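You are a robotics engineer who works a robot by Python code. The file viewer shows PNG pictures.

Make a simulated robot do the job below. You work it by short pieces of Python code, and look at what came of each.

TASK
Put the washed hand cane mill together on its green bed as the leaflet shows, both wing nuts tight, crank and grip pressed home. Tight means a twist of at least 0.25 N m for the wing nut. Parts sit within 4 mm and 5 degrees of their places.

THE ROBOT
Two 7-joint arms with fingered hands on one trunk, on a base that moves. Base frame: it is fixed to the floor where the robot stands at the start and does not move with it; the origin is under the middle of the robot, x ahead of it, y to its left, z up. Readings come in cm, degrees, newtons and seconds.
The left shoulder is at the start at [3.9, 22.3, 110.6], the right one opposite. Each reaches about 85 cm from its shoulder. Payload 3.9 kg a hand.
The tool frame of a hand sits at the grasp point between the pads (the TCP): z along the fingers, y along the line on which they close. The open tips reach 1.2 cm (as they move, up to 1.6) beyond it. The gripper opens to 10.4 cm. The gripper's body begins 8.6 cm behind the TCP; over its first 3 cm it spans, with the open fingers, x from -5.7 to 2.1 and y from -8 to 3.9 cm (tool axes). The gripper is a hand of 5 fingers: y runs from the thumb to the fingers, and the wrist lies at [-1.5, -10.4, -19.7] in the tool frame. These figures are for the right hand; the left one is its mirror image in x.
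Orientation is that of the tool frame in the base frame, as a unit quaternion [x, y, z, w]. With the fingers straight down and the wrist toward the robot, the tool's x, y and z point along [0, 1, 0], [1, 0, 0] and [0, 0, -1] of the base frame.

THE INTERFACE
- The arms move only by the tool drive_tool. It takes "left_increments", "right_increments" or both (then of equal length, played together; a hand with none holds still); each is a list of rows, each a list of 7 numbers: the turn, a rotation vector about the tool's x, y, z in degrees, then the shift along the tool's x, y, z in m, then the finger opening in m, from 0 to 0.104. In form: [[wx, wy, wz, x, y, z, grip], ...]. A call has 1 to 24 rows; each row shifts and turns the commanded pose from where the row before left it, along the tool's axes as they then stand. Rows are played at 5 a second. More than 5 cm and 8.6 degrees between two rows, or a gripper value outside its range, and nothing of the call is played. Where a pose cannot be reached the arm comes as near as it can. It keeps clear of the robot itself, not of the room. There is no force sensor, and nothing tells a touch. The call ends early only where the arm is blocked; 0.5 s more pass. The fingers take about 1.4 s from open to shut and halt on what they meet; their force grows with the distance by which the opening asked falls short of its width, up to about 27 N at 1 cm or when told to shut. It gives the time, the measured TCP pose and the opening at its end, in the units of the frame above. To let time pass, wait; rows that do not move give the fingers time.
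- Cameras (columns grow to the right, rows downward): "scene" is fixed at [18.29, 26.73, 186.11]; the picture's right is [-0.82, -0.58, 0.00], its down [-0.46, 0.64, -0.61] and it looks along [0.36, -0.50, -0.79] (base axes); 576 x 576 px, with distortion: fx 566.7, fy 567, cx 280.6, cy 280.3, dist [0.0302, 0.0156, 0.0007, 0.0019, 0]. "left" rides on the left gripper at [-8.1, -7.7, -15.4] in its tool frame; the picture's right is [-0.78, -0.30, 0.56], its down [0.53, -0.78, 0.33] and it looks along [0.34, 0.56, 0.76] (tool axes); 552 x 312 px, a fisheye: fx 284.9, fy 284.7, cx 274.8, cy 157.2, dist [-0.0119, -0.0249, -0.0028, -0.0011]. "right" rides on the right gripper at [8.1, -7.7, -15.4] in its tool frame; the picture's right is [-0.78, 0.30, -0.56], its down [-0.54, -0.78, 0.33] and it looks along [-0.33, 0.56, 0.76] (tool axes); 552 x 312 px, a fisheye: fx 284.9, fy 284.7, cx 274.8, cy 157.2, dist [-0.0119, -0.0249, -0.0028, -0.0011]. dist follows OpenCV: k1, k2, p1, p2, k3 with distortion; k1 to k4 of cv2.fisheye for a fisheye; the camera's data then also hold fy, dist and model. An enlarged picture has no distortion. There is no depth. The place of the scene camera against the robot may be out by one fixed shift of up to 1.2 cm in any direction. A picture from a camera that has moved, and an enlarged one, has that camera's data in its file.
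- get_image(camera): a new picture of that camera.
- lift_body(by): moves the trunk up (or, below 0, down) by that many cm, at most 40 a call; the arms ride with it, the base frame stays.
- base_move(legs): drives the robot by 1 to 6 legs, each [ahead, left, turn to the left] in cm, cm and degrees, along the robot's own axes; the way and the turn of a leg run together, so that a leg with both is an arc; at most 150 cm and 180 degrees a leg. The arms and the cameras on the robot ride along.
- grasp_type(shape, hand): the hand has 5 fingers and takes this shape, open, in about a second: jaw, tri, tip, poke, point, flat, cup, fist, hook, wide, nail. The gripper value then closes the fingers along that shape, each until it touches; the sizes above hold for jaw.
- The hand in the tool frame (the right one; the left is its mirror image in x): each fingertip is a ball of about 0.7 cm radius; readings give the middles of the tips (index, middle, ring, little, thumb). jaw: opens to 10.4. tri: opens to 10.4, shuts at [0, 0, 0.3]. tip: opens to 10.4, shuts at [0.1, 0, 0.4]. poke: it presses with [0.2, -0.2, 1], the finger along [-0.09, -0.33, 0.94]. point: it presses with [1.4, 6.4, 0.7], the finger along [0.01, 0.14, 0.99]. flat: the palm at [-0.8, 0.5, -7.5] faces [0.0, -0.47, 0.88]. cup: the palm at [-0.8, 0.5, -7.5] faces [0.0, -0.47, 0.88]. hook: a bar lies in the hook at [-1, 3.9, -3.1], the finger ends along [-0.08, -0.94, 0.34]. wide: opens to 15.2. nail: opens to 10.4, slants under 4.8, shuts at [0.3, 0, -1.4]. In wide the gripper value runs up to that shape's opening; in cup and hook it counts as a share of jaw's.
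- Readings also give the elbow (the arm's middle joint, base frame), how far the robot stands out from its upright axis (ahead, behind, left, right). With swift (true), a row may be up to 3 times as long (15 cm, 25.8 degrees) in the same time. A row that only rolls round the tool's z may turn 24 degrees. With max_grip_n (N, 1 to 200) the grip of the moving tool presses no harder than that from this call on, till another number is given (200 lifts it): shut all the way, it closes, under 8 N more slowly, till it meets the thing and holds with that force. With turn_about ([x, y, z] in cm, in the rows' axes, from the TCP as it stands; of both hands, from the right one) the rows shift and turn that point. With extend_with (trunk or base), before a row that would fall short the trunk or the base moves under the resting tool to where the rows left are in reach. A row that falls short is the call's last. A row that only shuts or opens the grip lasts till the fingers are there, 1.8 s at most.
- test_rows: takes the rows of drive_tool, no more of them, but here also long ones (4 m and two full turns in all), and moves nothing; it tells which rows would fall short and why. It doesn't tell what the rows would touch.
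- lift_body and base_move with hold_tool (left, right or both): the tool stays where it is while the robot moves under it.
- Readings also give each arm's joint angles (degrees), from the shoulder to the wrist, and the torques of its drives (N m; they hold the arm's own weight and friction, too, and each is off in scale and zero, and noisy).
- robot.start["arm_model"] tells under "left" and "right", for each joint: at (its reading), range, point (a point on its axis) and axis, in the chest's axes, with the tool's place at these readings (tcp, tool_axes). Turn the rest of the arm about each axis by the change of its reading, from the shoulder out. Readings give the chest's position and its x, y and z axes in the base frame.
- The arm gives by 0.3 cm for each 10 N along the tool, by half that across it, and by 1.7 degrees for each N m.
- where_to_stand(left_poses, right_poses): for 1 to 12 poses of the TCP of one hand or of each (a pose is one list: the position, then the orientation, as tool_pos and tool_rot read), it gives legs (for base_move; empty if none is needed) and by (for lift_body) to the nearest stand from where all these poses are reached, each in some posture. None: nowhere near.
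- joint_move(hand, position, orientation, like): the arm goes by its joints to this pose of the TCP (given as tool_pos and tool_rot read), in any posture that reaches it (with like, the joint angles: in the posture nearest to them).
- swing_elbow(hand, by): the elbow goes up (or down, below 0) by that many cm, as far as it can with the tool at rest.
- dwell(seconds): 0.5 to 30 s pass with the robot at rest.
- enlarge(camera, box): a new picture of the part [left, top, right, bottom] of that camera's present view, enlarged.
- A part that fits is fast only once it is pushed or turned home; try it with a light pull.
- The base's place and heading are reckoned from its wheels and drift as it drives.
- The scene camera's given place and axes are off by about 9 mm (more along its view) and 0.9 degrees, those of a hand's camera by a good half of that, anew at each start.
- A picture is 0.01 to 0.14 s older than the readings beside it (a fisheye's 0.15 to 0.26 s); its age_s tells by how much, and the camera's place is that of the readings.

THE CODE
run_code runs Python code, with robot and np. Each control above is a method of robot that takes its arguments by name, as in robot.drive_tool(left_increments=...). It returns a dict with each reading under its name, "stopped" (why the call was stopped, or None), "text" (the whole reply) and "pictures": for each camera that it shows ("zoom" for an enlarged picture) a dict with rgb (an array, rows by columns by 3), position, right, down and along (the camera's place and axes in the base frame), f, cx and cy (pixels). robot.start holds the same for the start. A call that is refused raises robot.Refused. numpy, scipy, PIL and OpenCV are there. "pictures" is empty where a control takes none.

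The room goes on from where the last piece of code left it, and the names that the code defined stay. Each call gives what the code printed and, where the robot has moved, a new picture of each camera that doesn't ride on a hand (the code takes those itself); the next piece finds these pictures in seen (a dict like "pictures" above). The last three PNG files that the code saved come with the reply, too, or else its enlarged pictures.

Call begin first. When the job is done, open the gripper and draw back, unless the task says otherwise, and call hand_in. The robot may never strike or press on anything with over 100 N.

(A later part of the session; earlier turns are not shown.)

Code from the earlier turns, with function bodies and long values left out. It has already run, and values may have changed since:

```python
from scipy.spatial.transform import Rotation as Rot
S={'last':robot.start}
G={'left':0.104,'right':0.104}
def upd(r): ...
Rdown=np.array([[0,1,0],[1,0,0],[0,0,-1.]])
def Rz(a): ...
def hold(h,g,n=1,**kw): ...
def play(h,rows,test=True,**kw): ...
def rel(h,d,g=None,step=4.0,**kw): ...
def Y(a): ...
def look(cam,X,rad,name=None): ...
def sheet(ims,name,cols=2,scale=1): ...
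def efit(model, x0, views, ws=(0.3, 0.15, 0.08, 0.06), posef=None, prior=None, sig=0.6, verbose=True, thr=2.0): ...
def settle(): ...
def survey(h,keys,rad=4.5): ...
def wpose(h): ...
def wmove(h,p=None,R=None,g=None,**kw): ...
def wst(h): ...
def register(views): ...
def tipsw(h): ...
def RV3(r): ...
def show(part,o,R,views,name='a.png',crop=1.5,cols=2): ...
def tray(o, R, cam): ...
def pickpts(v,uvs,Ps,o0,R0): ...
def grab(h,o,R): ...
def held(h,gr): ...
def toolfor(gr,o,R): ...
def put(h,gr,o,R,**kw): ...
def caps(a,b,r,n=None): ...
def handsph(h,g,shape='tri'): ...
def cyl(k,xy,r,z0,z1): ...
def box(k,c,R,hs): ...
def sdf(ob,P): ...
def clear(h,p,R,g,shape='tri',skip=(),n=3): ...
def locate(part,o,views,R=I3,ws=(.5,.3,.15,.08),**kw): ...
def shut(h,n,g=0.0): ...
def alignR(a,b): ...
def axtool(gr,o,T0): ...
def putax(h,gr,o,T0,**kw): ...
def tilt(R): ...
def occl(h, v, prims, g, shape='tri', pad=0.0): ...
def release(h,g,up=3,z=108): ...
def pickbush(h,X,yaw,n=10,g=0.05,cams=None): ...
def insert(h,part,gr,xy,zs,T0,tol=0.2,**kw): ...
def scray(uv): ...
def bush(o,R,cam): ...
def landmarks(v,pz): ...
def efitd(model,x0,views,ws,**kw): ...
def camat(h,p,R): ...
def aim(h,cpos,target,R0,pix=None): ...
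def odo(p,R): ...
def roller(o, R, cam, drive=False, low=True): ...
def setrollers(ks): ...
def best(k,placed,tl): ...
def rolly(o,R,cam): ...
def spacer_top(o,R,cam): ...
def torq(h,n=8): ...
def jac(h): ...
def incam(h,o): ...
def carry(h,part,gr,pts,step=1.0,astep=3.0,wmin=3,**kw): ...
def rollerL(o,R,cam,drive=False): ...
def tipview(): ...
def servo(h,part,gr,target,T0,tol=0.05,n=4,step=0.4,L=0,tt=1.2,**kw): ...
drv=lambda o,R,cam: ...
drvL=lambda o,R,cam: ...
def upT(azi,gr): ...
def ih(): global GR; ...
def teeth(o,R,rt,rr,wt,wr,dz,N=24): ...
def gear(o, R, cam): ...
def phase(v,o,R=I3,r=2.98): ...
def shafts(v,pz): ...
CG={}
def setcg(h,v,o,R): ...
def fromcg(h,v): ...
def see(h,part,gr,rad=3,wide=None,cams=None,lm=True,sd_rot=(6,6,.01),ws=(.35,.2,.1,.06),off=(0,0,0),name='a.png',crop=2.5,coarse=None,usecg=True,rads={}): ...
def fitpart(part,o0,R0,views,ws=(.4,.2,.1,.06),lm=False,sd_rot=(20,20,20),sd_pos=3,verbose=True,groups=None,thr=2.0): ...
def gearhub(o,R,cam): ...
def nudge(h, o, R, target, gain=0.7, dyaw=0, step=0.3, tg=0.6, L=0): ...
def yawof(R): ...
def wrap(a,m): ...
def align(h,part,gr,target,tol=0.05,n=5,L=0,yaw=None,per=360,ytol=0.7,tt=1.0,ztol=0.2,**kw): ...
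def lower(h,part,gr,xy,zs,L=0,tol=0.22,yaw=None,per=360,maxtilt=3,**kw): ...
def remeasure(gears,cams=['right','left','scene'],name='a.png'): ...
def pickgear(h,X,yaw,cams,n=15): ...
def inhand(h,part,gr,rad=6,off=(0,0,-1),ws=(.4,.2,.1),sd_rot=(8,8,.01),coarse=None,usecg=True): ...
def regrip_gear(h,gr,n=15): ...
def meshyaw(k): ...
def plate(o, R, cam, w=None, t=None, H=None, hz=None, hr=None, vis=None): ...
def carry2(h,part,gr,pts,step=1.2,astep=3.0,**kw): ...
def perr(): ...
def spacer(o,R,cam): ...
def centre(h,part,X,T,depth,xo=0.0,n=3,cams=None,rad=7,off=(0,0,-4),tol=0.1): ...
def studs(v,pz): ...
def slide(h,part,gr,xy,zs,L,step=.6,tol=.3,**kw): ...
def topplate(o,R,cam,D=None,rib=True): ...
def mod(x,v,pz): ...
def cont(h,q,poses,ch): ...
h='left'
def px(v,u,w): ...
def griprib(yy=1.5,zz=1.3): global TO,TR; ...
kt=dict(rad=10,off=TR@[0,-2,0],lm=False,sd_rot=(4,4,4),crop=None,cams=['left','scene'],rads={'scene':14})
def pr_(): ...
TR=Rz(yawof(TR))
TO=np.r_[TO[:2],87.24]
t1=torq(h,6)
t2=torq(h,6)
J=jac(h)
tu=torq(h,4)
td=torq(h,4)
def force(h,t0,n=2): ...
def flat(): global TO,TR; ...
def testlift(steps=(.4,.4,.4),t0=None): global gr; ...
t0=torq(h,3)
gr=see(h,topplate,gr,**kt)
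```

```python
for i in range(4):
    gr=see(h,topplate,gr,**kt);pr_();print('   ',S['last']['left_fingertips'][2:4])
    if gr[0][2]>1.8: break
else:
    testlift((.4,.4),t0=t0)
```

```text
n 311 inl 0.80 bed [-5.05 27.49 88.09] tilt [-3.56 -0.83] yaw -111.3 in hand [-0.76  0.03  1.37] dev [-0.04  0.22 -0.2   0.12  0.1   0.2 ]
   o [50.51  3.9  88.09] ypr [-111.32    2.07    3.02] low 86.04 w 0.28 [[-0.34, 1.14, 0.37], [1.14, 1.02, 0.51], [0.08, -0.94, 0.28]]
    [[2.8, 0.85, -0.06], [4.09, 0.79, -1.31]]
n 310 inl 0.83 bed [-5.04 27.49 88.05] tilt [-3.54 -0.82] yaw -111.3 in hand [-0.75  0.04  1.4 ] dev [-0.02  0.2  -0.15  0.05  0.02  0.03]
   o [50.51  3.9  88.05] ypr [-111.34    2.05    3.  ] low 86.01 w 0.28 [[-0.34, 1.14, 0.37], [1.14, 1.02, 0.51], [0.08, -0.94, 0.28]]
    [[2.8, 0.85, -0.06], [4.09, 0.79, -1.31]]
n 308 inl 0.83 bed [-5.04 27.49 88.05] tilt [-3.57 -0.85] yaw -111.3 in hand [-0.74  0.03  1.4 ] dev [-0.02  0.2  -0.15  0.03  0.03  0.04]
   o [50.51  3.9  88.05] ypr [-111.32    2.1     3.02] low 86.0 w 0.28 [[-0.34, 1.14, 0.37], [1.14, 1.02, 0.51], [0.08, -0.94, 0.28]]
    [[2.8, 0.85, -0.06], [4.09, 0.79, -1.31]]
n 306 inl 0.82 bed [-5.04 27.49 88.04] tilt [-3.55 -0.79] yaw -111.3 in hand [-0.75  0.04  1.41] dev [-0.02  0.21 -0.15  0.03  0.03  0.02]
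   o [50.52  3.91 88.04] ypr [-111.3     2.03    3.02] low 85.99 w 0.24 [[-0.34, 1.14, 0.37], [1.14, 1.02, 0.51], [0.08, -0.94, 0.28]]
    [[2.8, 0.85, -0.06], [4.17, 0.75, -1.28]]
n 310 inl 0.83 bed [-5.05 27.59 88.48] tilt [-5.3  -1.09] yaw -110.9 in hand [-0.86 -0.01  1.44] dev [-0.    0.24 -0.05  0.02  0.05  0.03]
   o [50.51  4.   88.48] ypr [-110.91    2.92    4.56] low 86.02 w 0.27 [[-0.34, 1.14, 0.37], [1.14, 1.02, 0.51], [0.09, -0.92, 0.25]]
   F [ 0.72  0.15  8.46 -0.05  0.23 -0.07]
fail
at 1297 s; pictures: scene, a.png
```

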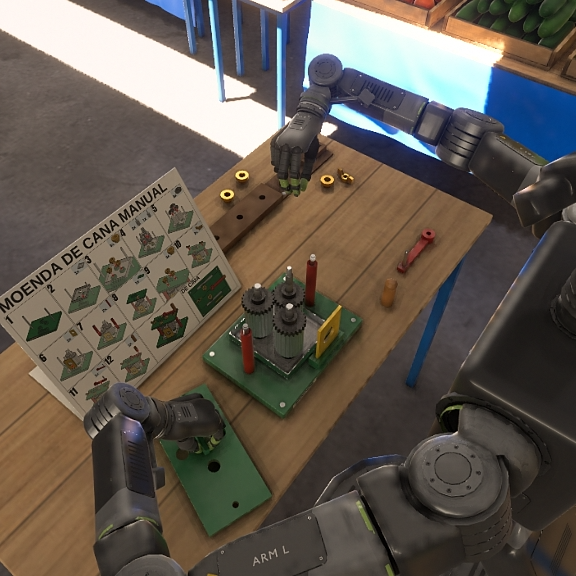

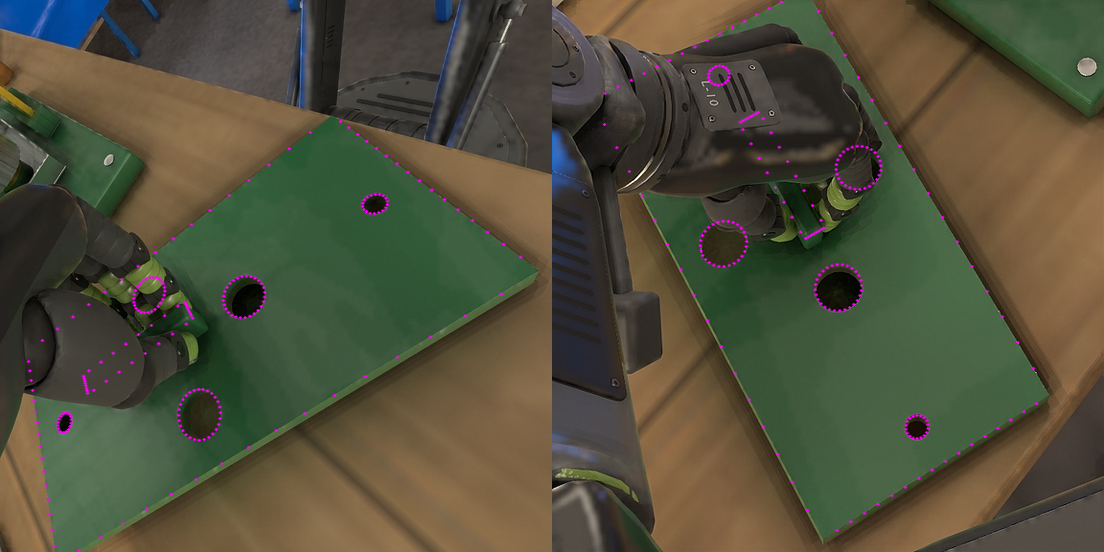

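```python
rel(h,[0,0,-1.45],step=.25);hold(h,0.03,3);gr=see(h,topplate,gr,**kt);pr_();flat()
rel(h,[0,0,6],step=2)
r=upd(robot.grasp_type(shape='wide',hand='left'));print(r['left_grip_width'],r['left_fingertips'])
for g in (0.152,0.14,0.13,0.12,0.11):
    hold(h,g,3);settle();print(g,S['last']['left_grip_width'],S['last']['left_fingertips'])
hold(h,0.14,3);wst(h)
ims=[robot.get_image(camera=c)['pictures'][c]['rgb'] for c in ['left']]
sheet([look('scene',wpose(h)[0],14).rgb]+ims,'a.png',2)
```

```text
n 300 inl 0.84 bed [-5.47 27.79 87.21] tilt [0.08 0.14] yaw -114.2 in hand [-1.19 -0.07  1.31] dev [-0.08  0.23  0.03  0.05  0.   -0.04]
   o [50.09  4.21 87.21] ypr [-114.2    -0.17   -0.02] low 85.99 w 2.87 [[-0.65, 2.2, 0.45], [1.05, 2.24, 0.44], [0.0, -2.34, 0.31]]
14.87 [[-0.65, 8.2, -1.26], [1.15, 8.16, -1.15], [2.76, 7.91, -1.39], [4.64, 7.21, -3.12], [0.07, -8.2, -1.32]]
0.152 15.16 [[-0.62, 8.26, -1.38], [1.13, 8.33, -1.3], [2.79, 8.27, -1.64], [4.64, 7.73, -3.75], [0.01, -8.31, -1.5]]
0.14 14.02 [[-0.56, 7.61, -0.91], [1.12, 7.67, -0.83], [2.71, 7.81, -1.22], [4.32, 7.38, -3.38], [0.03, -7.79, -0.85]]
0.13 12.95 [[-0.61, 7.22, -0.48], [1.12, 7.24, -0.45], [2.73, 7.24, -0.85], [4.31, 6.9, -2.82], [-0.02, -7.24, -0.63]]
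0.12 12.11 [[-0.59, 6.61, -0.21], [1.11, 6.68, -0.03], [2.67, 6.77, -0.53], [4.36, 6.53, -2.44], [0.0, -6.73, -0.34]]
0.11 11.08 [[-0.62, 6.2, 0.11], [1.06, 6.33, 0.32], [2.73, 6.35, -0.35], [4.34, 5.98, -2.12], [-0.03, -6.31, -0.06]]
left W [51.1   3.71 94.45] ypr [-117.58    0.14   -0.39] w 13.97 q [ 75.  59. -90.  93. 119. -75. -92.] el [ 32.  27. 121.]
at 1313 s; pictures: scene, a.png
```

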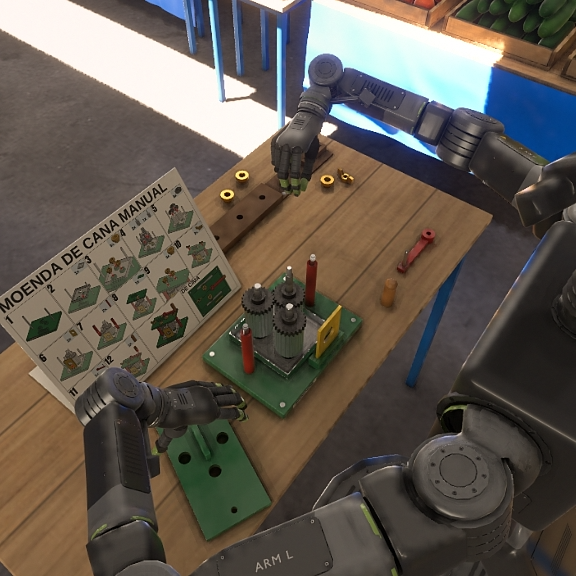

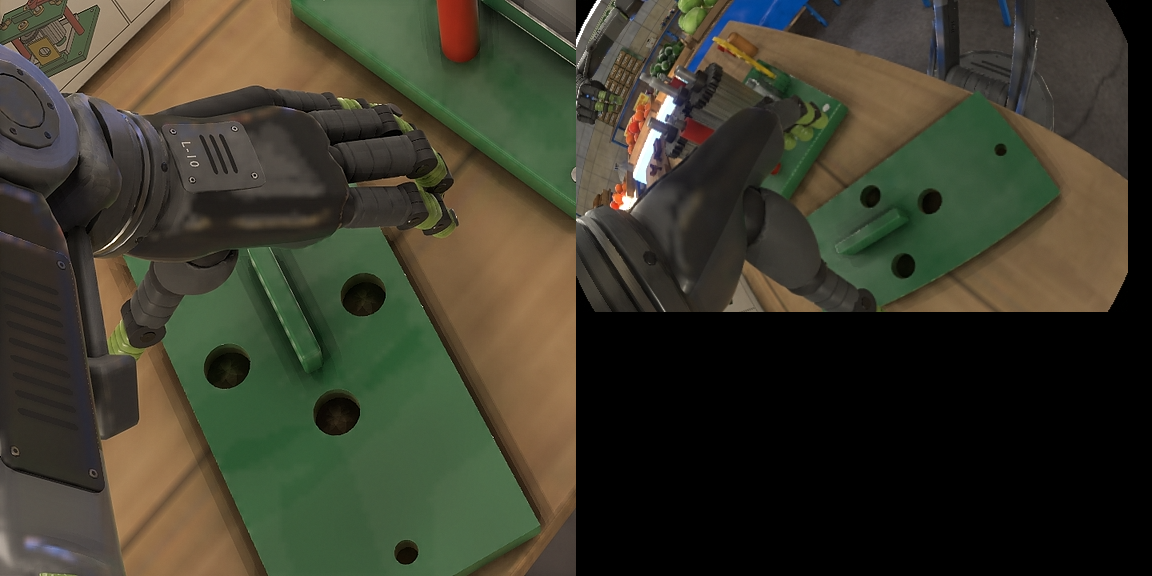

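```python
def gripwide(yy=-0.2,zz=-0.55):
    global TO,TR
    yw=yawof(TR);X=TO+TR@[0,yy,zz]
    wmove(h,X+[0,0,2.5],Y(yw),0.136,step=2);settle()
    vv=lambda:[look(h,TO+TR@[0,-2,0],11),look(h,TO+TR@[0,1,1],6),look('scene',TO,14)]
    TO,TR=fitpart(topplate,TO,TR,vv(),sd_rot=(.1,.1,1),verbose=False);X=TO+TR@[0,yy,zz]
    wmove(h,X+[0,0,.1],Y(yawof(TR)),0.136,step=.5)
    for i in range(3):
        settle();o,R=fitpart(topplate,TO,TR,vv(),sd_rot=(.1,.1,1),verbose=False);p,T=wpose(h);e=R.T@(p-o)-[0,yy,zz];print('inl %.2f'%efit.inl,'TCP err in plate',e)
        if abs(e[0])<.15 and abs(e[1])<.2 and abs(e[2])<.12: break
        rel(h,-.8*R@e,step=.3)
    CG.pop(h,None);return grab(h,o,R)
gr=gripwide();t0=torq(h,3);print(tipsw(h))
hold(h,0.124,3,max_grip_n=200);settle();print(force(h,t0),tipsw(h)[:,2])
hold(h,0.105,4);upd(robot.dwell(seconds=1.5));print(S['last']['left_grip_width'],S['last']['left_fingertips'],tipsw(h)[:,2])
gr=see(h,topplate,gr,**kt);pr_();print('F',force(h,t0))
```

```text
inl 0.86 TCP err in plate [-0.    0.13 -0.07]
[[46.47 -2.36 87.36]
 [48.02 -3.   87.19]
 [49.45 -3.73 87.61]
 [51.14 -3.84 89.54]
 [53.21 10.99 87.37]]
[ 0.76  0.07 -0.27 -0.01  0.14 -0.05] [87.06 86.83 87.23 89.19 87.1 ]
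11.32 [[-0.58, 6.65, -0.08], [1.07, 6.54, -0.01], [2.7, 6.67, -0.33], [4.27, 5.74, -1.95], [-0.03, -6.19, 0.03]] [86.78 86.72 87.04 88.67 86.71]
n 279 inl 0.89 bed [-5.46 27.78 87.21] tilt [-0.05  0.13] yaw -114.3 in hand [ 0.04 -0.08 -0.48] dev [-0.07  0.19 -0.02  0.02  0.02  0.01]
   o [50.1   4.2  87.21] ypr [-114.26   -0.1     0.1 ] low 85.98 w 11.32 [[-0.58, 6.65, -0.08], [1.07, 6.54, -0.01], [0.05, -6.43, -0.05]]
F [ 1.07  0.36 -4.94 -0.11  0.02  0.12]
at 1327 s; pictures: scene, a.png
```

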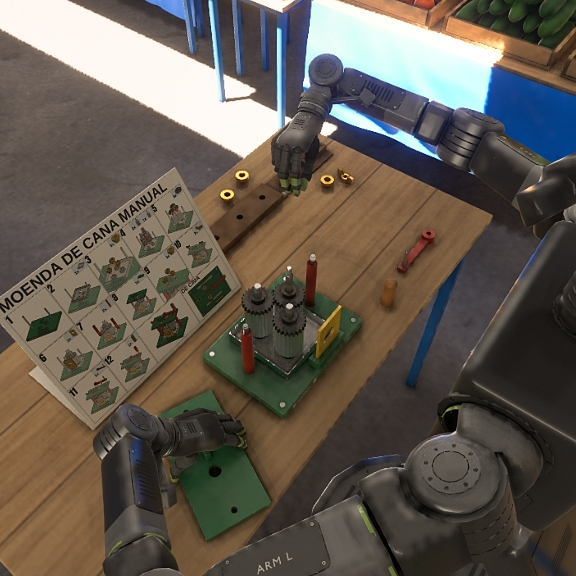

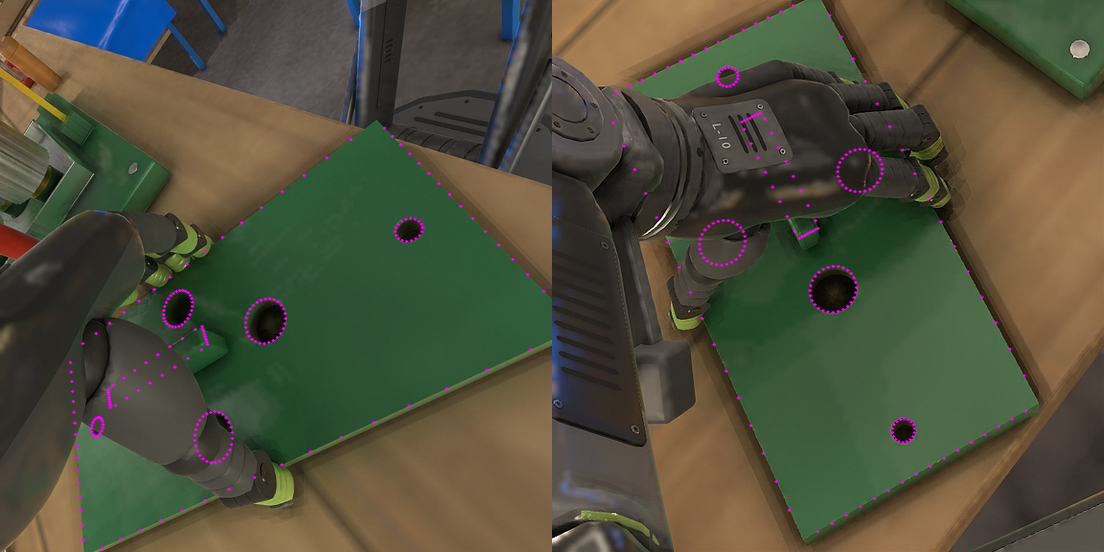

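```python
def testlift(steps=(.4,.4,.4),t0=None,zmax=1.9):
    global gr
    y0=yawof(see.pose[1])
    for d in steps:
        rel(h,[0,0,d],step=.2);gr=see(h,topplate,gr,**kt);pr_()
        if t0 is not None: print('   F',force(h,t0,1))
        if efit.inl<.6 or np.abs(tilt(see.pose[1])).max()>3.5 or abs(yawof(see.pose[1])-y0)>10 or gr[0][2]>zmax: print('fail');return False
    return True
testlift((.4,.4,.4),t0=t0,zmax=0.1)
```

```text
n 279 inl 0.89 bed [-5.52 27.82 87.25] tilt [0.   0.02] yaw -114.1 in hand [-0.01 -0.04 -0.39] dev [-0.01  0.23 -0.1  -0.03  0.01  0.07]
   o [50.04  4.24 87.25] ypr [-114.11   -0.02    0.01] low 86.05 w 11.2 [[-0.58, 6.65, -0.08], [1.08, 6.52, 0.09], [-0.01, -6.42, -0.15]]
   F [ 0.04  1.5   3.17 -0.12  0.19 -0.08]
n 275 inl 0.89 bed [-5.49 28.04 87.41] tilt [-0.83  0.38] yaw -113.8 in hand [-0.01 -0.11 -0.27] dev [ 0.03  0.22 -0.08 -0.    0.03 -0.01]
   o [50.08  4.46 87.41] ypr [-113.77   -0.01    0.91] low 86.02 w 11.3 [[-0.58, 6.65, -0.08], [1.08, 6.55, 0.07], [-0.01, -6.42, -0.15]]
   F [ 1.17 -0.56  8.11 -0.    0.31 -0.17]
n 279 inl 0.89 bed [-5.44 28.09 88.  ] tilt [-3.18  0.91] yaw -113.8 in hand [ 0.07 -0.24 -0.15] dev [ 0.01  0.24 -0.1   0.02  0.05  0.06]
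   o [50.14  4.52 88.  ] ypr [-113.84    0.45    3.28] low 86.07 w 11.22 [[-0.58, 6.5, -0.1], [1.08, 6.55, 0.07], [-0.01, -6.42, -0.15]]
   F [ 0.72 -0.46  8.25 -0.04  0.18 -0.08]
at 1332 s; pictures: scene, a.png
```

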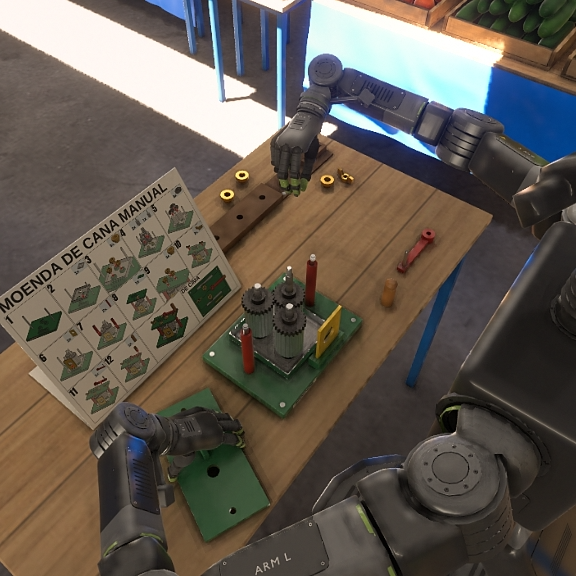

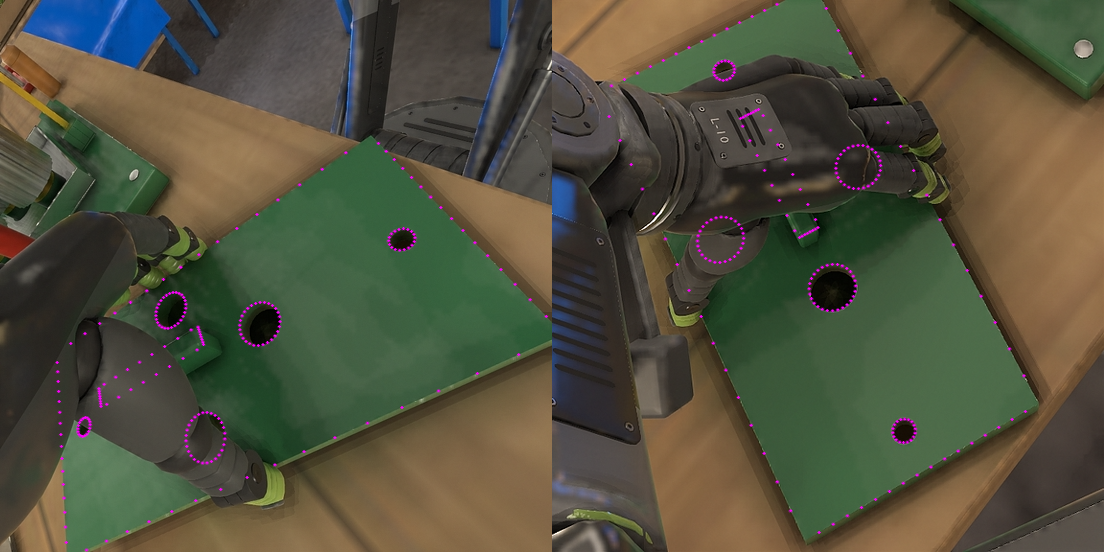

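```python
rel(h,[0,0,-0.95],step=.25);hold(h,0.135,3);gr=see(h,topplate,gr,**kt);pr_();flat()
rel(h,[0,0,6],step=2);hold(h,0.10,4)
r=upd(robot.grasp_type(shape='tip',hand='left'));hold(h,0.03,6);settle()
print(S['last']['left_fingertips'])
gr=griprib(0.35,1.15);t0=torq(h,3);print(tipsw(h))
hold(h,0.014,3,max_grip_n=200);hold(h,0.0,3);upd(robot.dwell(seconds=1.5));print(S['last']['left_grip_width'],S['last']['left_fingertips'])
gr=see(h,topplate,gr,**kt);pr_();print('F',force(h,t0))
testlift((.4,.4,.4),t0=t0)
```

```text
n 283 inl 0.91 bed [-5.38 28.08 87.17] tilt [-0.07  0.23] yaw -113.6 in hand [ 0.11 -0.32 -0.27] dev [ 0.06  0.24 -0.11  0.04  0.07  0.08]
   o [50.19  4.51 87.17] ypr [-113.6    -0.18    0.15] low 85.92 w 13.52 [[-0.57, 7.39, -0.71], [1.05, 7.49, -0.54], [-0.05, -7.51, -0.82]]
[[-0.03, 2.06, 0.44], [0.87, -0.43, -4.64], [2.47, -0.7, -5.55], [3.68, -0.75, -6.13], [-0.05, -2.33, 0.28]]
inl 0.80 TCP err in plate [0.17 0.   0.12]
inl 0.81 TCP err in plate [0.14 0.02 0.02]
inl 0.80 TCP err in plate [-0.01 -0.11  0.  ]
[[49.48  2.48 88.01]
 [51.4   4.52 93.09]
 [52.97  4.12 93.99]
 [54.1   3.68 94.57]
 [51.31  6.63 88.17]]
1.1 [[-0.1, 0.97, 0.31], [0.86, -0.23, -5.83], [2.54, -0.5, -6.55], [3.74, -0.49, -7.03], [-0.06, -0.8, 0.1]]
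n 303 inl 0.84 bed [-5.42 28.12 87.26] tilt [0.18 0.25] yaw -113.6 in hand [-0.18 -0.04  1.05] dev [-0.07  0.17 -0.13  0.   -0.    0.03]
   o [50.16  4.54 87.26] ypr [-113.61   -0.3    -0.06] low 86.01 w 1.1 [[-0.1, 0.97, 0.31], [0.86, -0.23, -5.83], [-0.06, -0.8, 0.1]]
F [ 1.02  2.27  2.8  -0.03 -0.09  0.06]
n 300 inl 0.85 bed [-5.33 28.26 87.26] tilt [0.1  0.27] yaw -113.7 in hand [-0.27  0.    1.15] dev [-0.03  0.15 -0.04 -0.    0.04 -0.  ]
   o [50.25  4.68 87.26] ypr [-113.7    -0.29    0.02] low 86.02 w 1.03 [[-0.1, 0.97, 0.31], [0.86, -0.23, -5.83], [-0.06, -0.8, 0.1]]
   F [ 0.43 -0.51 10.95 -0.1   0.14 -0.06]
n 293 inl 0.85 bed [-5.27 28.29 87.55] tilt [-1.24 -0.13] yaw -114.1 in hand [-0.33 -0.14  1.16] dev [-0.11  0.08 -0.13  0.06  0.02  0.02]
   o [50.3   4.71 87.55] ypr [-114.11    0.62    1.08] low 86.06 w 1.02 [[-0.1, 0.97, 0.31], [0.86, -0.23, -5.83], [-0.06, -0.8, 0.1]]
   F [ 0.03 -0.53 11.28 -0.13  0.15  0.01]
n 295 inl 0.87 bed [-5.29 28.22 88.29] tilt [-1.48 -0.23] yaw -114.2 in hand [-0.29  0.    1.18] dev [-0.05  0.18 -0.13  0.04  0.09 -0.04]
   o [50.29  4.64 88.29] ypr [-114.18    0.82    1.26] low 86.74 w 1.02 [[-0.1, 0.97, 0.31], [0.86, -0.23, -5.83], [-0.06, -0.8, 0.1]]
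   F [-0.81 -0.28 11.63 -0.16 -0.02  0.04]
at 1360 s; pictures: scene, a.png
```

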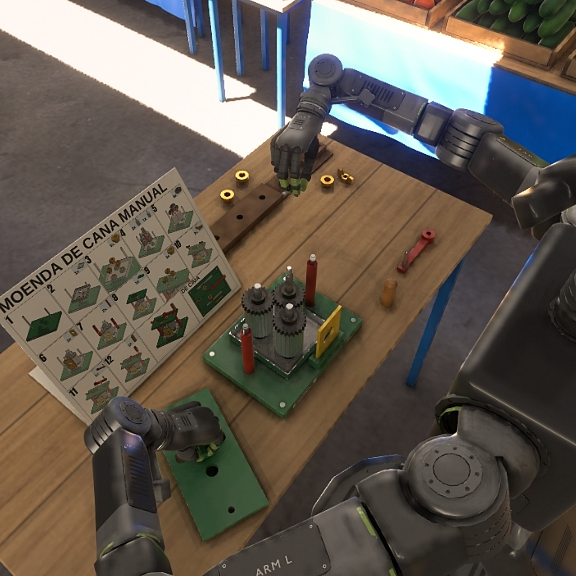

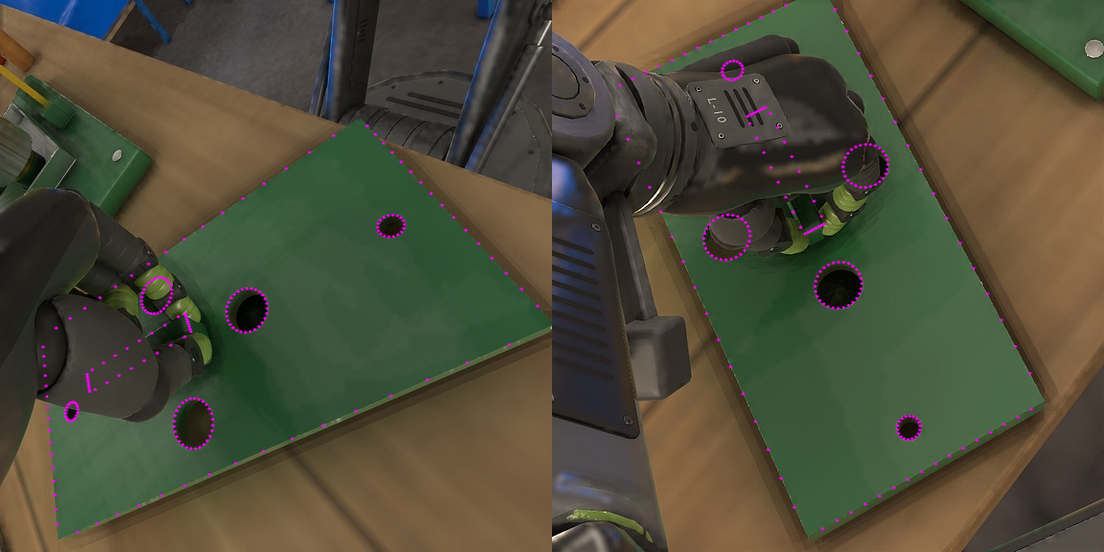

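```python
def tpl(o,R,cam): return occl_(topplate(o,R,cam))
def occl_(p): return p
ki=dict(rad=10,off=(0,0,0),sd_rot=(6,6,4),ws=(.6,.35,.2,.1))
def ihp():
    global gr
    o,R=held(h,gr);ki['off']=R@[0,-3,0]
    gr,oi,inl=inhand(h,topplate,gr,**ki);e=Rot.from_matrix(Rdown@inhand.Ri).as_euler('ZYX',degrees=True);print('     rel ypr',e,np.array(S['last'][h+'_fingertips'])[[0,4]].tolist());return oi,e,inl
ihp()
rel(h,[0,0,1.0],step=.5);ihp()
rel(h,[0,0,-1.0],step=1);rel(h,[0,0,1.0],step=1);ihp()
p,T=wpose(h);wmove(h,p,Rz(15)@T,astep=2);ihp()
upd(robot.dwell(seconds=5));ihp()
kt['off']=held(h,gr)[1]@[0,-2,0];gr=see(h,topplate,gr,**kt);pr_()
```

```text
t 1360.8 w 1.02 inl 0.76 in hand [-0.12  0.08  1.25] axis [-1.58  0.58]
     rel ypr [-0.36  0.59  1.58] [[-0.1, 0.97, 0.31], [-0.06, -0.8, 0.1]]
  t 1362.5 w 1.02 inl 0.78 in hand [-0.11  0.08  1.26] axis [-1.53  0.71]
     rel ypr [-0.35  0.72  1.53] [[-0.1, 0.97, 0.31], [-0.06, -0.8, 0.1]]
  t 1364.4 w 1.02 inl 0.77 in hand [-0.11  0.07  1.26] axis [-1.75  0.64]
     rel ypr [-0.47  0.65  1.74] [[-0.1, 0.97, 0.31], [-0.06, -0.8, 0.1]]
  t 1366.9 w 1.02 inl 0.77 in hand [-0.1   0.07  1.26] axis [-1.93  0.78]
     rel ypr [-0.4   0.8   1.92] [[-0.1, 0.97, 0.31], [-0.06, -0.8, 0.1]]
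  t 1372.5 w 1.02 inl 0.76 in hand [-0.1   0.07  1.27] axis [-1.76  0.66]
     rel ypr [-0.67  0.68  1.75] [[-0.1, 0.97, 0.31], [-0.06, -0.8, 0.1]]
n 292 inl 0.82 bed [-5.28 28.26 89.33] tilt [-1.51 -0.42] yaw -99.6 in hand [-0.18 -0.02  1.24] dev [-0.08  0.31 -0.09  0.05  0.07  0.01]
   o [50.3   4.68 89.33] ypr [-99.6    0.66   1.42] low 87.76 w 1.02 [[-0.1, 0.97, 0.31], [0.86, -0.23, -5.83], [-0.06, -0.8, 0.1]]
at 1373 s; pictures: scene, a.png
```

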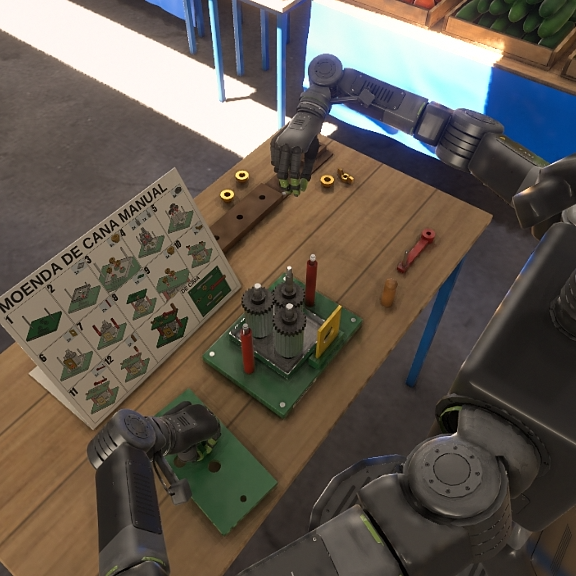

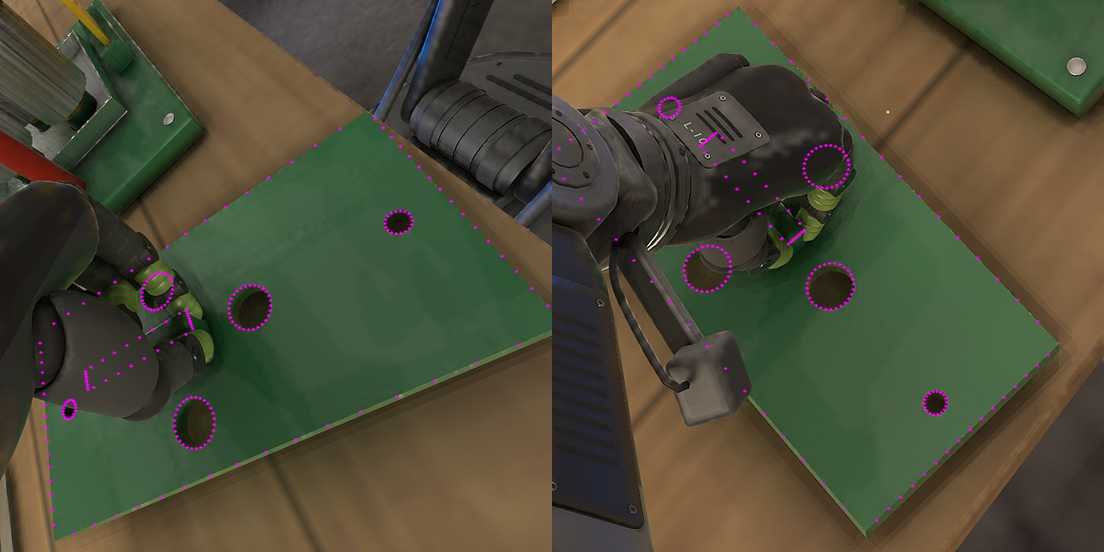

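```python
def tcarry(pts,step=1.0,astep=2.5):
    o0,e0,_=ihp()
    for p,yw in pts:
        o,R=held(h,gr);P,T=wpose(h)
        T2=Rz(yw-yawof(R))@T;wmove(h,np.array(p)-T2@gr[0],T2,step=step,astep=astep)
        oi,e,inl=ihp()
        if np.linalg.norm(oi-o0)>0.25 or np.abs(e-e0).max()>3.5 or inl<0.4: raise RuntimeError('slip')
    wst(h)
tcarry([([52,7,89.5],-90),([52.5,7,89.5],-65),([54,6,90],-40),([54,5,90],-25),([54,5,98],-25),([54,3,106],-25),([54,1,109.8],-25)])
```

```text
t 1373.7 w 1.02 inl 0.80 in hand [-0.1   0.08  1.26] axis [-1.7   0.76]
     rel ypr [-0.72  0.78  1.69] [[-0.1, 0.97, 0.31], [-0.06, -0.8, 0.1]]
  t 1376.3 w 1.02 inl 0.75 in hand [-0.09  0.06  1.27] axis [-2.13  0.73]
     rel ypr [-0.79  0.76  2.12] [[-0.1, 0.97, 0.31], [-0.08, -0.88, 0.1]]
  t 1379.4 w 1.02 inl 0.76 in hand [-0.1   0.05  1.27] axis [-2.02  0.91]
     rel ypr [-0.66  0.94  2.01] [[-0.1, 0.97, 0.31], [-0.08, -0.88, 0.1]]
  t 1382.4 w 1.02 inl 0.88 in hand [-0.1   0.07  1.29] axis [-2.24  1.06]
     rel ypr [-0.67  1.08  2.23] [[-0.1, 0.97, 0.31], [-0.06, -0.98, 0.09]]
  t 1384.6 w 1.01 inl 0.95 in hand [-0.11  0.08  1.3 ] axis [-2.19  1.25]
     rel ypr [-0.07  1.25  2.19] [[-0.1, 0.97, 0.31], [-0.06, -0.98, 0.09]]
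  t 1387.4 w 1.01 inl 0.95 in hand [-0.1   0.07  1.34] axis [-2.33  1.32]
     rel ypr [-0.52  1.34  2.31] [[-0.1, 0.97, 0.31], [-0.06, -0.98, 0.09]]
  t 1390.3 w 0.89 inl 0.84 in hand [-0.13 -0.02  1.93] axis [-2.87  2.42]
     rel ypr [-2.84  2.57  2.74] [[-0.23, 0.98, 0.28], [-0.06, -0.98, 0.09]]
Traceback (most recent call last):
  File "code163", line 9, in <module>
    tcarry([([52,7,89.5],-90),([52.5,7,89.5],-65),([54,6,90],-40),([54,5,90],-25),([54,5,98],-25),([54,3,106],-25),([54,1,109.8],-25)])
    ~~~~~~^^^^^^^^^^^^^^^^^^^^^^^^^^^^^^^^^^^^^^^^^^^^^^^^^^^^^^^^^^^^^^^^^^^^^^^^^^^^^^^^^^^^^^^^^^^^^^^^^^^^^^^^^^^^^^^^^^^^^^^^^^^^^
  File "code163", line 7, in tcarry
    if np.linalg.norm(oi-o0)>0.25 or np.abs(e-e0).max()>3.5 or inl<0.4: raise RuntimeError('slip')
                                                                        ^^^^^^^^^^^^^^^^^^^^^^^^^^
RuntimeError: slip
at 1390 s; pictures: scene, 3059_zoom.png, 3063_zoom.png, 3067_zoom.png
```

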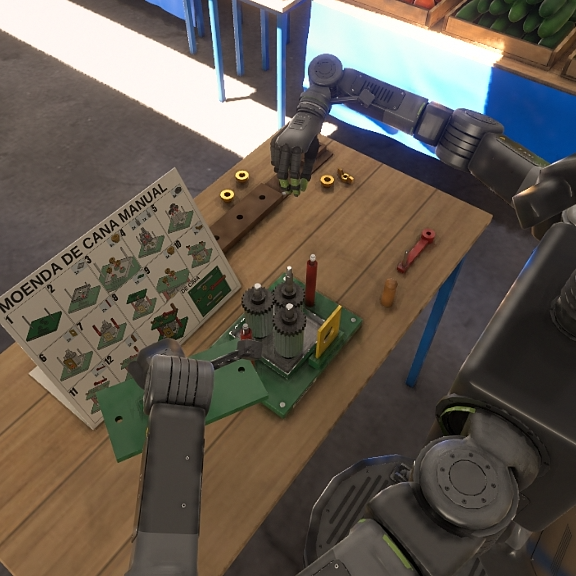

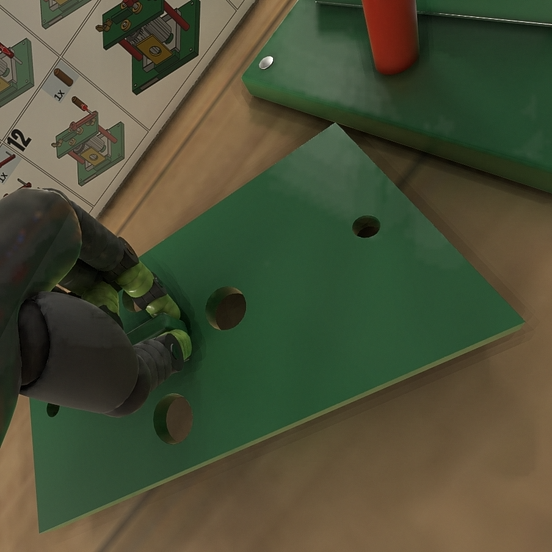

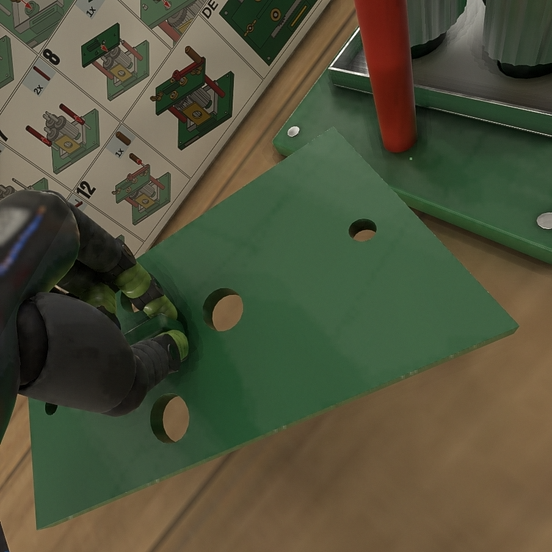

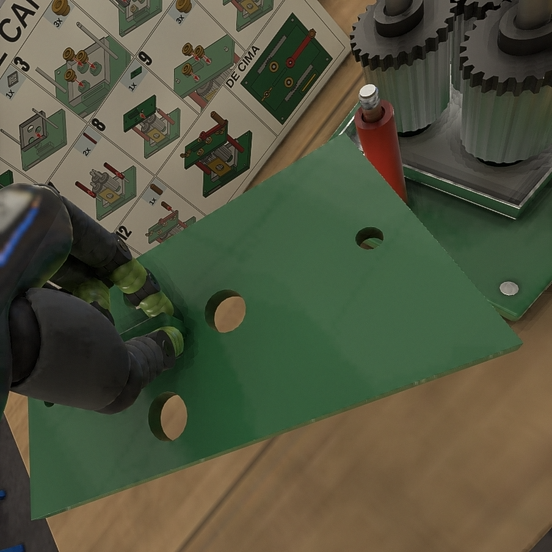

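```python
def smooth(h,d,vmax=0.35,rot=None,n=None):
    # relative world move with raised-cosine speed profile; rot = world rotvec in degrees about the TCP
    d=np.array(d,float);rot=np.zeros(3) if rot is None else np.array(rot,float)
    w=np.minimum(1,np.minimum(np.arange(1,25),np.arange(24,0,-1))/6.);w=np.sin(w*np.pi/2)**2
    k=max(1,int(np.ceil(max(np.linalg.norm(d)/vmax,np.linalg.norm(rot)/(vmax*4))/w.sum())))
    if k==1:
        m=n or int(np.clip(np.ceil(2*max(np.linalg.norm(d)/vmax,np.linalg.norm(rot)/(vmax*4))),4,24))
        if m<24: w=np.sin(np.pi*np.arange(1,m+1)/(m+1))**2
    w=w/w.sum()/k
    for j in range(k):
        p,T=wpose(h);rows=[]
        for f in w:
            rv=T.T@rot*f;rows.append([*rv,*(T.T@d*f/100),G[h]]);T=T@Rot.from_rotvec(np.radians(rv)).as_matrix()
        play(h,[[float(x) for x in r] for r in rows])
print(held(h,gr)[0])
for i in range(3):
    o,R=held(h,gr);dz=max(-6.2,88.3-o[2])
    smooth(h,[0,0.8,dz]);oi,e,inl=ihp()
    if inl<.4: break
print(held(h,gr)[0])
```

```text
[ 53.96   2.95 105.63]
  t 1395.7 w 0.89 inl 0.89 in hand [-0.15 -0.01  1.96] axis [-3.06  2.88]
     rel ypr [-1.68  2.97  2.98] [[-0.23, 0.98, 0.28], [-0.06, -0.98, 0.09]]
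  t 1401.4 w 0.89 inl 0.92 in hand [-0.14 -0.01  1.97] axis [-3.27  3.07]
     rel ypr [-1.49  3.16  3.19] [[-0.23, 0.98, 0.28], [-0.06, -0.98, 0.09]]
  t 1407.0 w 0.88 inl 0.96 in hand [-0.08  0.    1.98] axis [-3.51  2.9 ]
     rel ypr [0.55 2.88 3.54] [[-0.14, 0.99, 0.32], [-0.06, -0.98, 0.09]]
[54.02  5.41 88.19]
at 1407 s; pictures: scene, 3072_zoom.png, 3076_zoom.png, 3080_zoom.png
```

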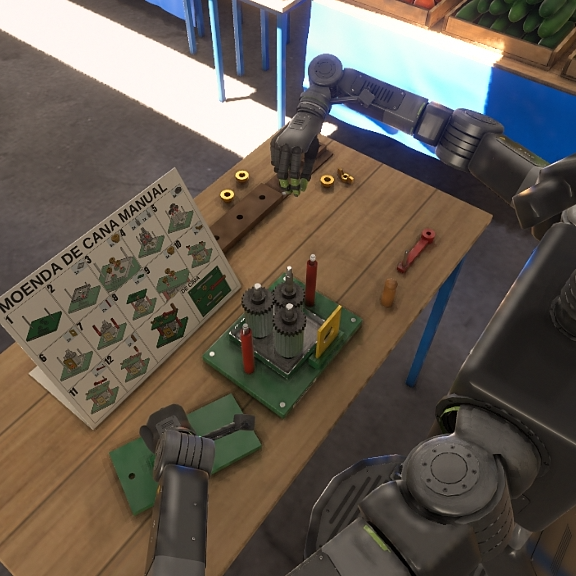

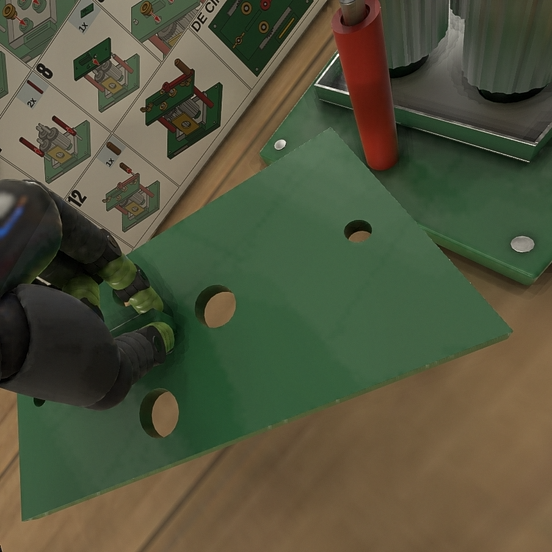

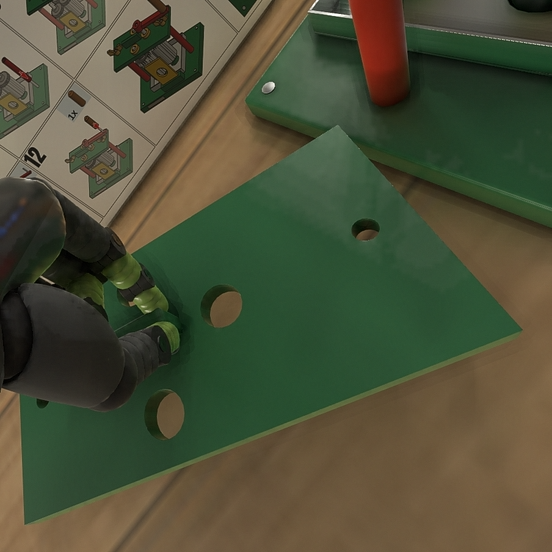

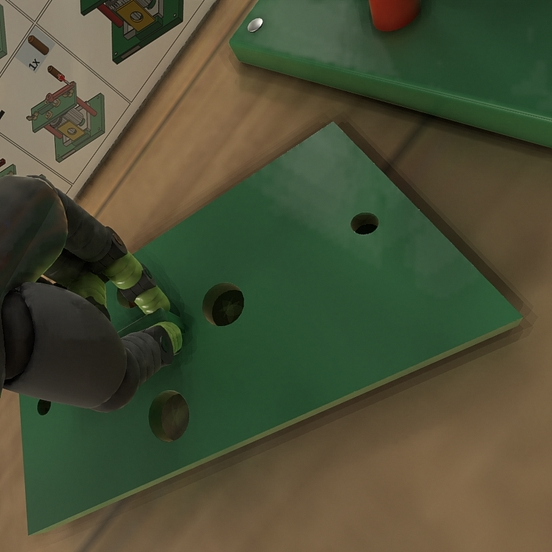

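```python
wst(h)
smooth(h,[0,0,-1.1],vmax=.2);hold(h,0.025,3)
kt['off']=held(h,gr)[1]@[0,-2,0];CG.pop(h,None);gr=(gr[0],wpose(h)[1].T@Rz(yawof(held(h,gr)[1])))
gr=see(h,topplate,gr,**kt);pr_();flat();wst(h)
q=np.array(S['last']['left_joint angles'],float)
for name,path in (('A',[([54,5,z],Y(-25)) for z in (90,95,100,105,111)]+[([54.3,y,111],Y(yw)) for y,yw in ((0,-21),(-5,-17),(-10,-13),(-15,-9),(-20,-5),(-23.5,-2))]),
                  ('B',[([54,5,90],Y(-40)),([54,4,90],Y(-55))]+[([54,3,z],Y(-55)) for z in (95,100,105,111)]+[([54.3,y,111],Y(yw)) for y,yw in ((0,-50),(-5,-40),(-10,-30),(-15,-20),(-20,-10),(-23.5,-2))])):
    print(name)
    for qq,e,m in cont('left',q,path,None): print('  ',qq.round(0),round(e,2))
print(robot.test_rows(left_increments=[[0,0,0,0,0,-0.2,0.025]])['text'])
```

```text
left W [54.06  5.54 90.26] ypr [-24.27  -0.38   0.16] w 0.88 q [ 66.  72. -94. 117.  46. -37.  39.] el [ 25.  31. 121.]
n 248 inl 0.85 bed [-1.39 29.04 87.2 ] tilt [-0.08  0.09] yaw -23.8 in hand [-0.25  0.17  1.91] dev [-0.06 -0.03  0.2  -0.01  0.01 -0.06]
   o [54.2   5.35 87.2 ] ypr [-23.8   -0.11  -0.05] low 85.98 w 2.38 [[-0.02, 1.96, 0.41], [0.86, -0.48, -4.81], [-0.02, -2.05, 0.32]]
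left W [54.14  5.64 89.11] ypr [-24.27  -0.38   0.16] w 2.38 q [ 65.  72. -94. 116.  44. -36.  40.] el [ 26.  31. 121.]
A
   [ 66.  71. -94. 116.  46. -38.  39.] 0.0
   [ 71.  74. -91. 121.  55. -44.  35.] 0.0
   [ 77.  76. -88. 124.  63. -50.  31.] 0.0
   [ 82.  77. -84. 125.  71. -56.  28.] 0.0
   [ 89.  76. -79. 124.  80. -65.  26.] 0.0
   [ 90.  67. -80. 127.  72. -70.  42.] 0.0
   [ 91.  58. -81. 128.  66. -76.  56.] 0.0
   [ 92.  47. -82. 127.  62. -82.  68.] 0.0
   [ 93.  36. -84. 124.  60. -88.  79.] 0.0
   [ 95.  25. -86. 119.  60. -92.  87.] 0.0
   [ 96.  18. -87. 114.  60. -94.  93.] 0.0
B
   [ 69.  71. -96. 112.  68. -32.   8.] 0.01
   [ 68.  69. -93. 107.  89. -34. -24.] 0.01
   [ 73.  70. -91. 111.  90. -41. -19.] 0.0
   [ 78.  72. -87. 114.  93. -47. -17.] 0.0
   [ 83.  73. -84. 115.  97. -54. -16.] 0.0
   [ 89.  72. -80. 115. 102. -62. -14.] 0.0
   [ 90.  69. -81. 118.  94. -61.  -1.] 0.0
   [ 91.  61. -82. 123.  81. -63.  25.] 0.0
   [ 92.  51. -83. 125.  70. -71.  48.] 0.0
   [ 93.  39. -84. 124.  63. -80.  67.] 0.0
   [ 95.  27. -86. 120.  60. -89.  83.] 0.0
   [ 97.  18. -88. 114.  60. -94.  93.] 0.0
every row is in reach
left fingertips at the last pose, as now bent (base frame): [[56.2, 5.0, 108.7], [54.3, 6.8, 113.9], [54.7, 8.4, 114.7], [55.1, 9.4, 115.3], [52.5, 6.7, 108.8]]
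at 1412 s; pictures: scene, a.png
```

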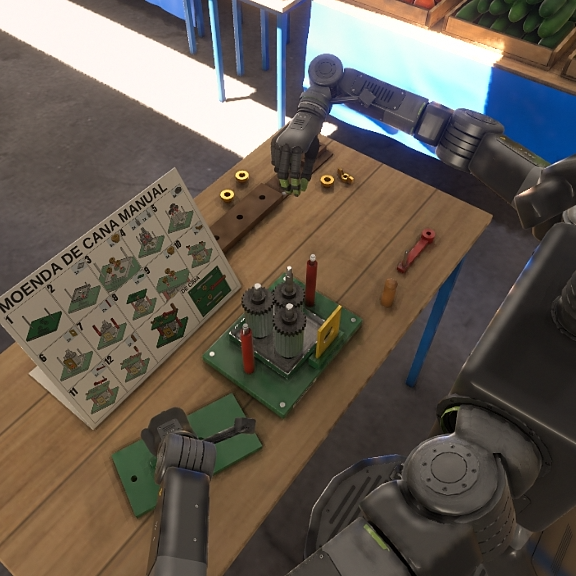

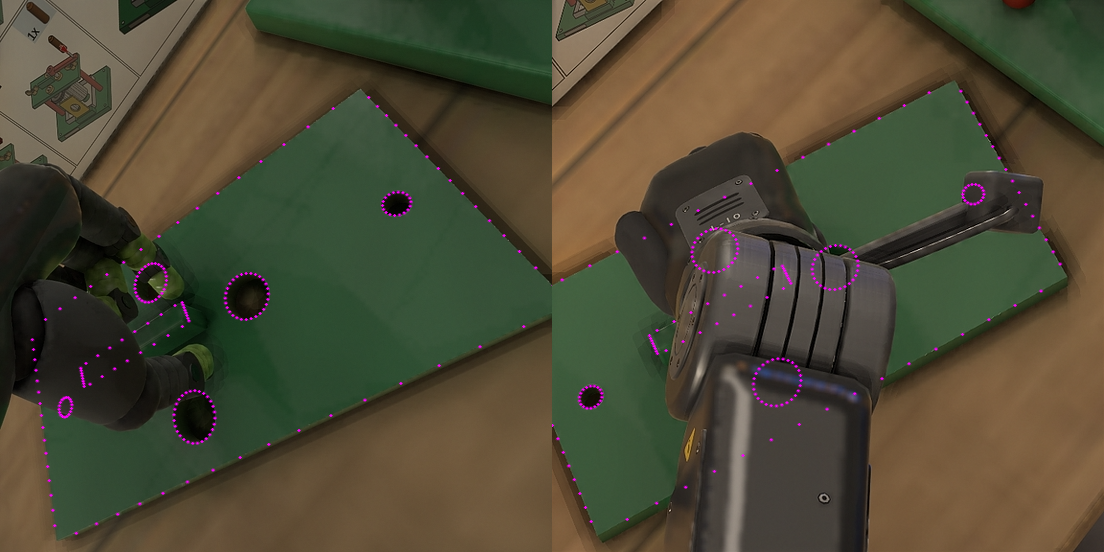

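```python
gr=griprib(0.28,1.12);t0=torq(h,2)
hold(h,0.014,3,max_grip_n=200);hold(h,0.0,3);upd(robot.dwell(seconds=1.5));print(S['last']['left_grip_width'],S['last']['left_fingertips'])
gr=see(h,topplate,gr,**kt);pr_()
smooth(h,[0,0,1.6],vmax=.2);o0,e0,_=ihp();print(force(h,t0))
def chk(lim=.2):
    oi,e,inl=ihp()
    if np.linalg.norm(oi-o0)>lim or np.abs(e[1:]).max()>4.5 or inl<0.4: raise RuntimeError('slip')
upd(robot.dwell(seconds=2));chk()
smooth(h,[0,0,5],vmax=.3);chk()
```

```text
inl 0.83 TCP err in plate [-0.08 -0.02  0.05]
1.15 [[-0.19, 0.85, 0.2], [0.81, -0.15, -5.83], [2.52, -0.41, -6.52], [3.68, -0.62, -7.02], [-0.07, -1.03, 0.26]]
n 256 inl 0.89 bed [-1.39 29.03 87.19] tilt [-0.01  0.11] yaw -23.8 in hand [-0.17  0.12  1.16] dev [-0.09  0.03  0.12 -0.03 -0.02 -0.06]
   o [54.21  5.34 87.19] ypr [-23.82  -0.06  -0.1 ] low 85.96 w 1.15 [[-0.19, 0.85, 0.2], [0.81, -0.15, -5.83], [-0.07, -1.03, 0.26]]
  t 1425.2 w 1.03 inl 0.95 in hand [-0.19  0.    1.25] axis [-2.5   0.72]
     rel ypr [-0.2   0.73  2.5 ] [[-0.16, 0.9, 0.18], [-0.07, -1.03, 0.26]]
[-0.61  0.21 10.75 -0.12 -0.11 -0.03]
  t 1428.8 w 1.03 inl 0.93 in hand [-0.19  0.01  1.25] axis [-2.63  0.76]
     rel ypr [-0.23  0.77  2.63] [[-0.16, 0.9, 0.18], [-0.07, -1.03, 0.26]]
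  t 1434.6 w 1.03 inl 0.89 in hand [-0.2   0.    1.27] axis [-2.94  0.71]
     rel ypr [-0.4   0.73  2.94] [[-0.16, 0.9, 0.18], [-0.07, -1.03, 0.26]]
at 1435 s; pictures: scene, a.png
```

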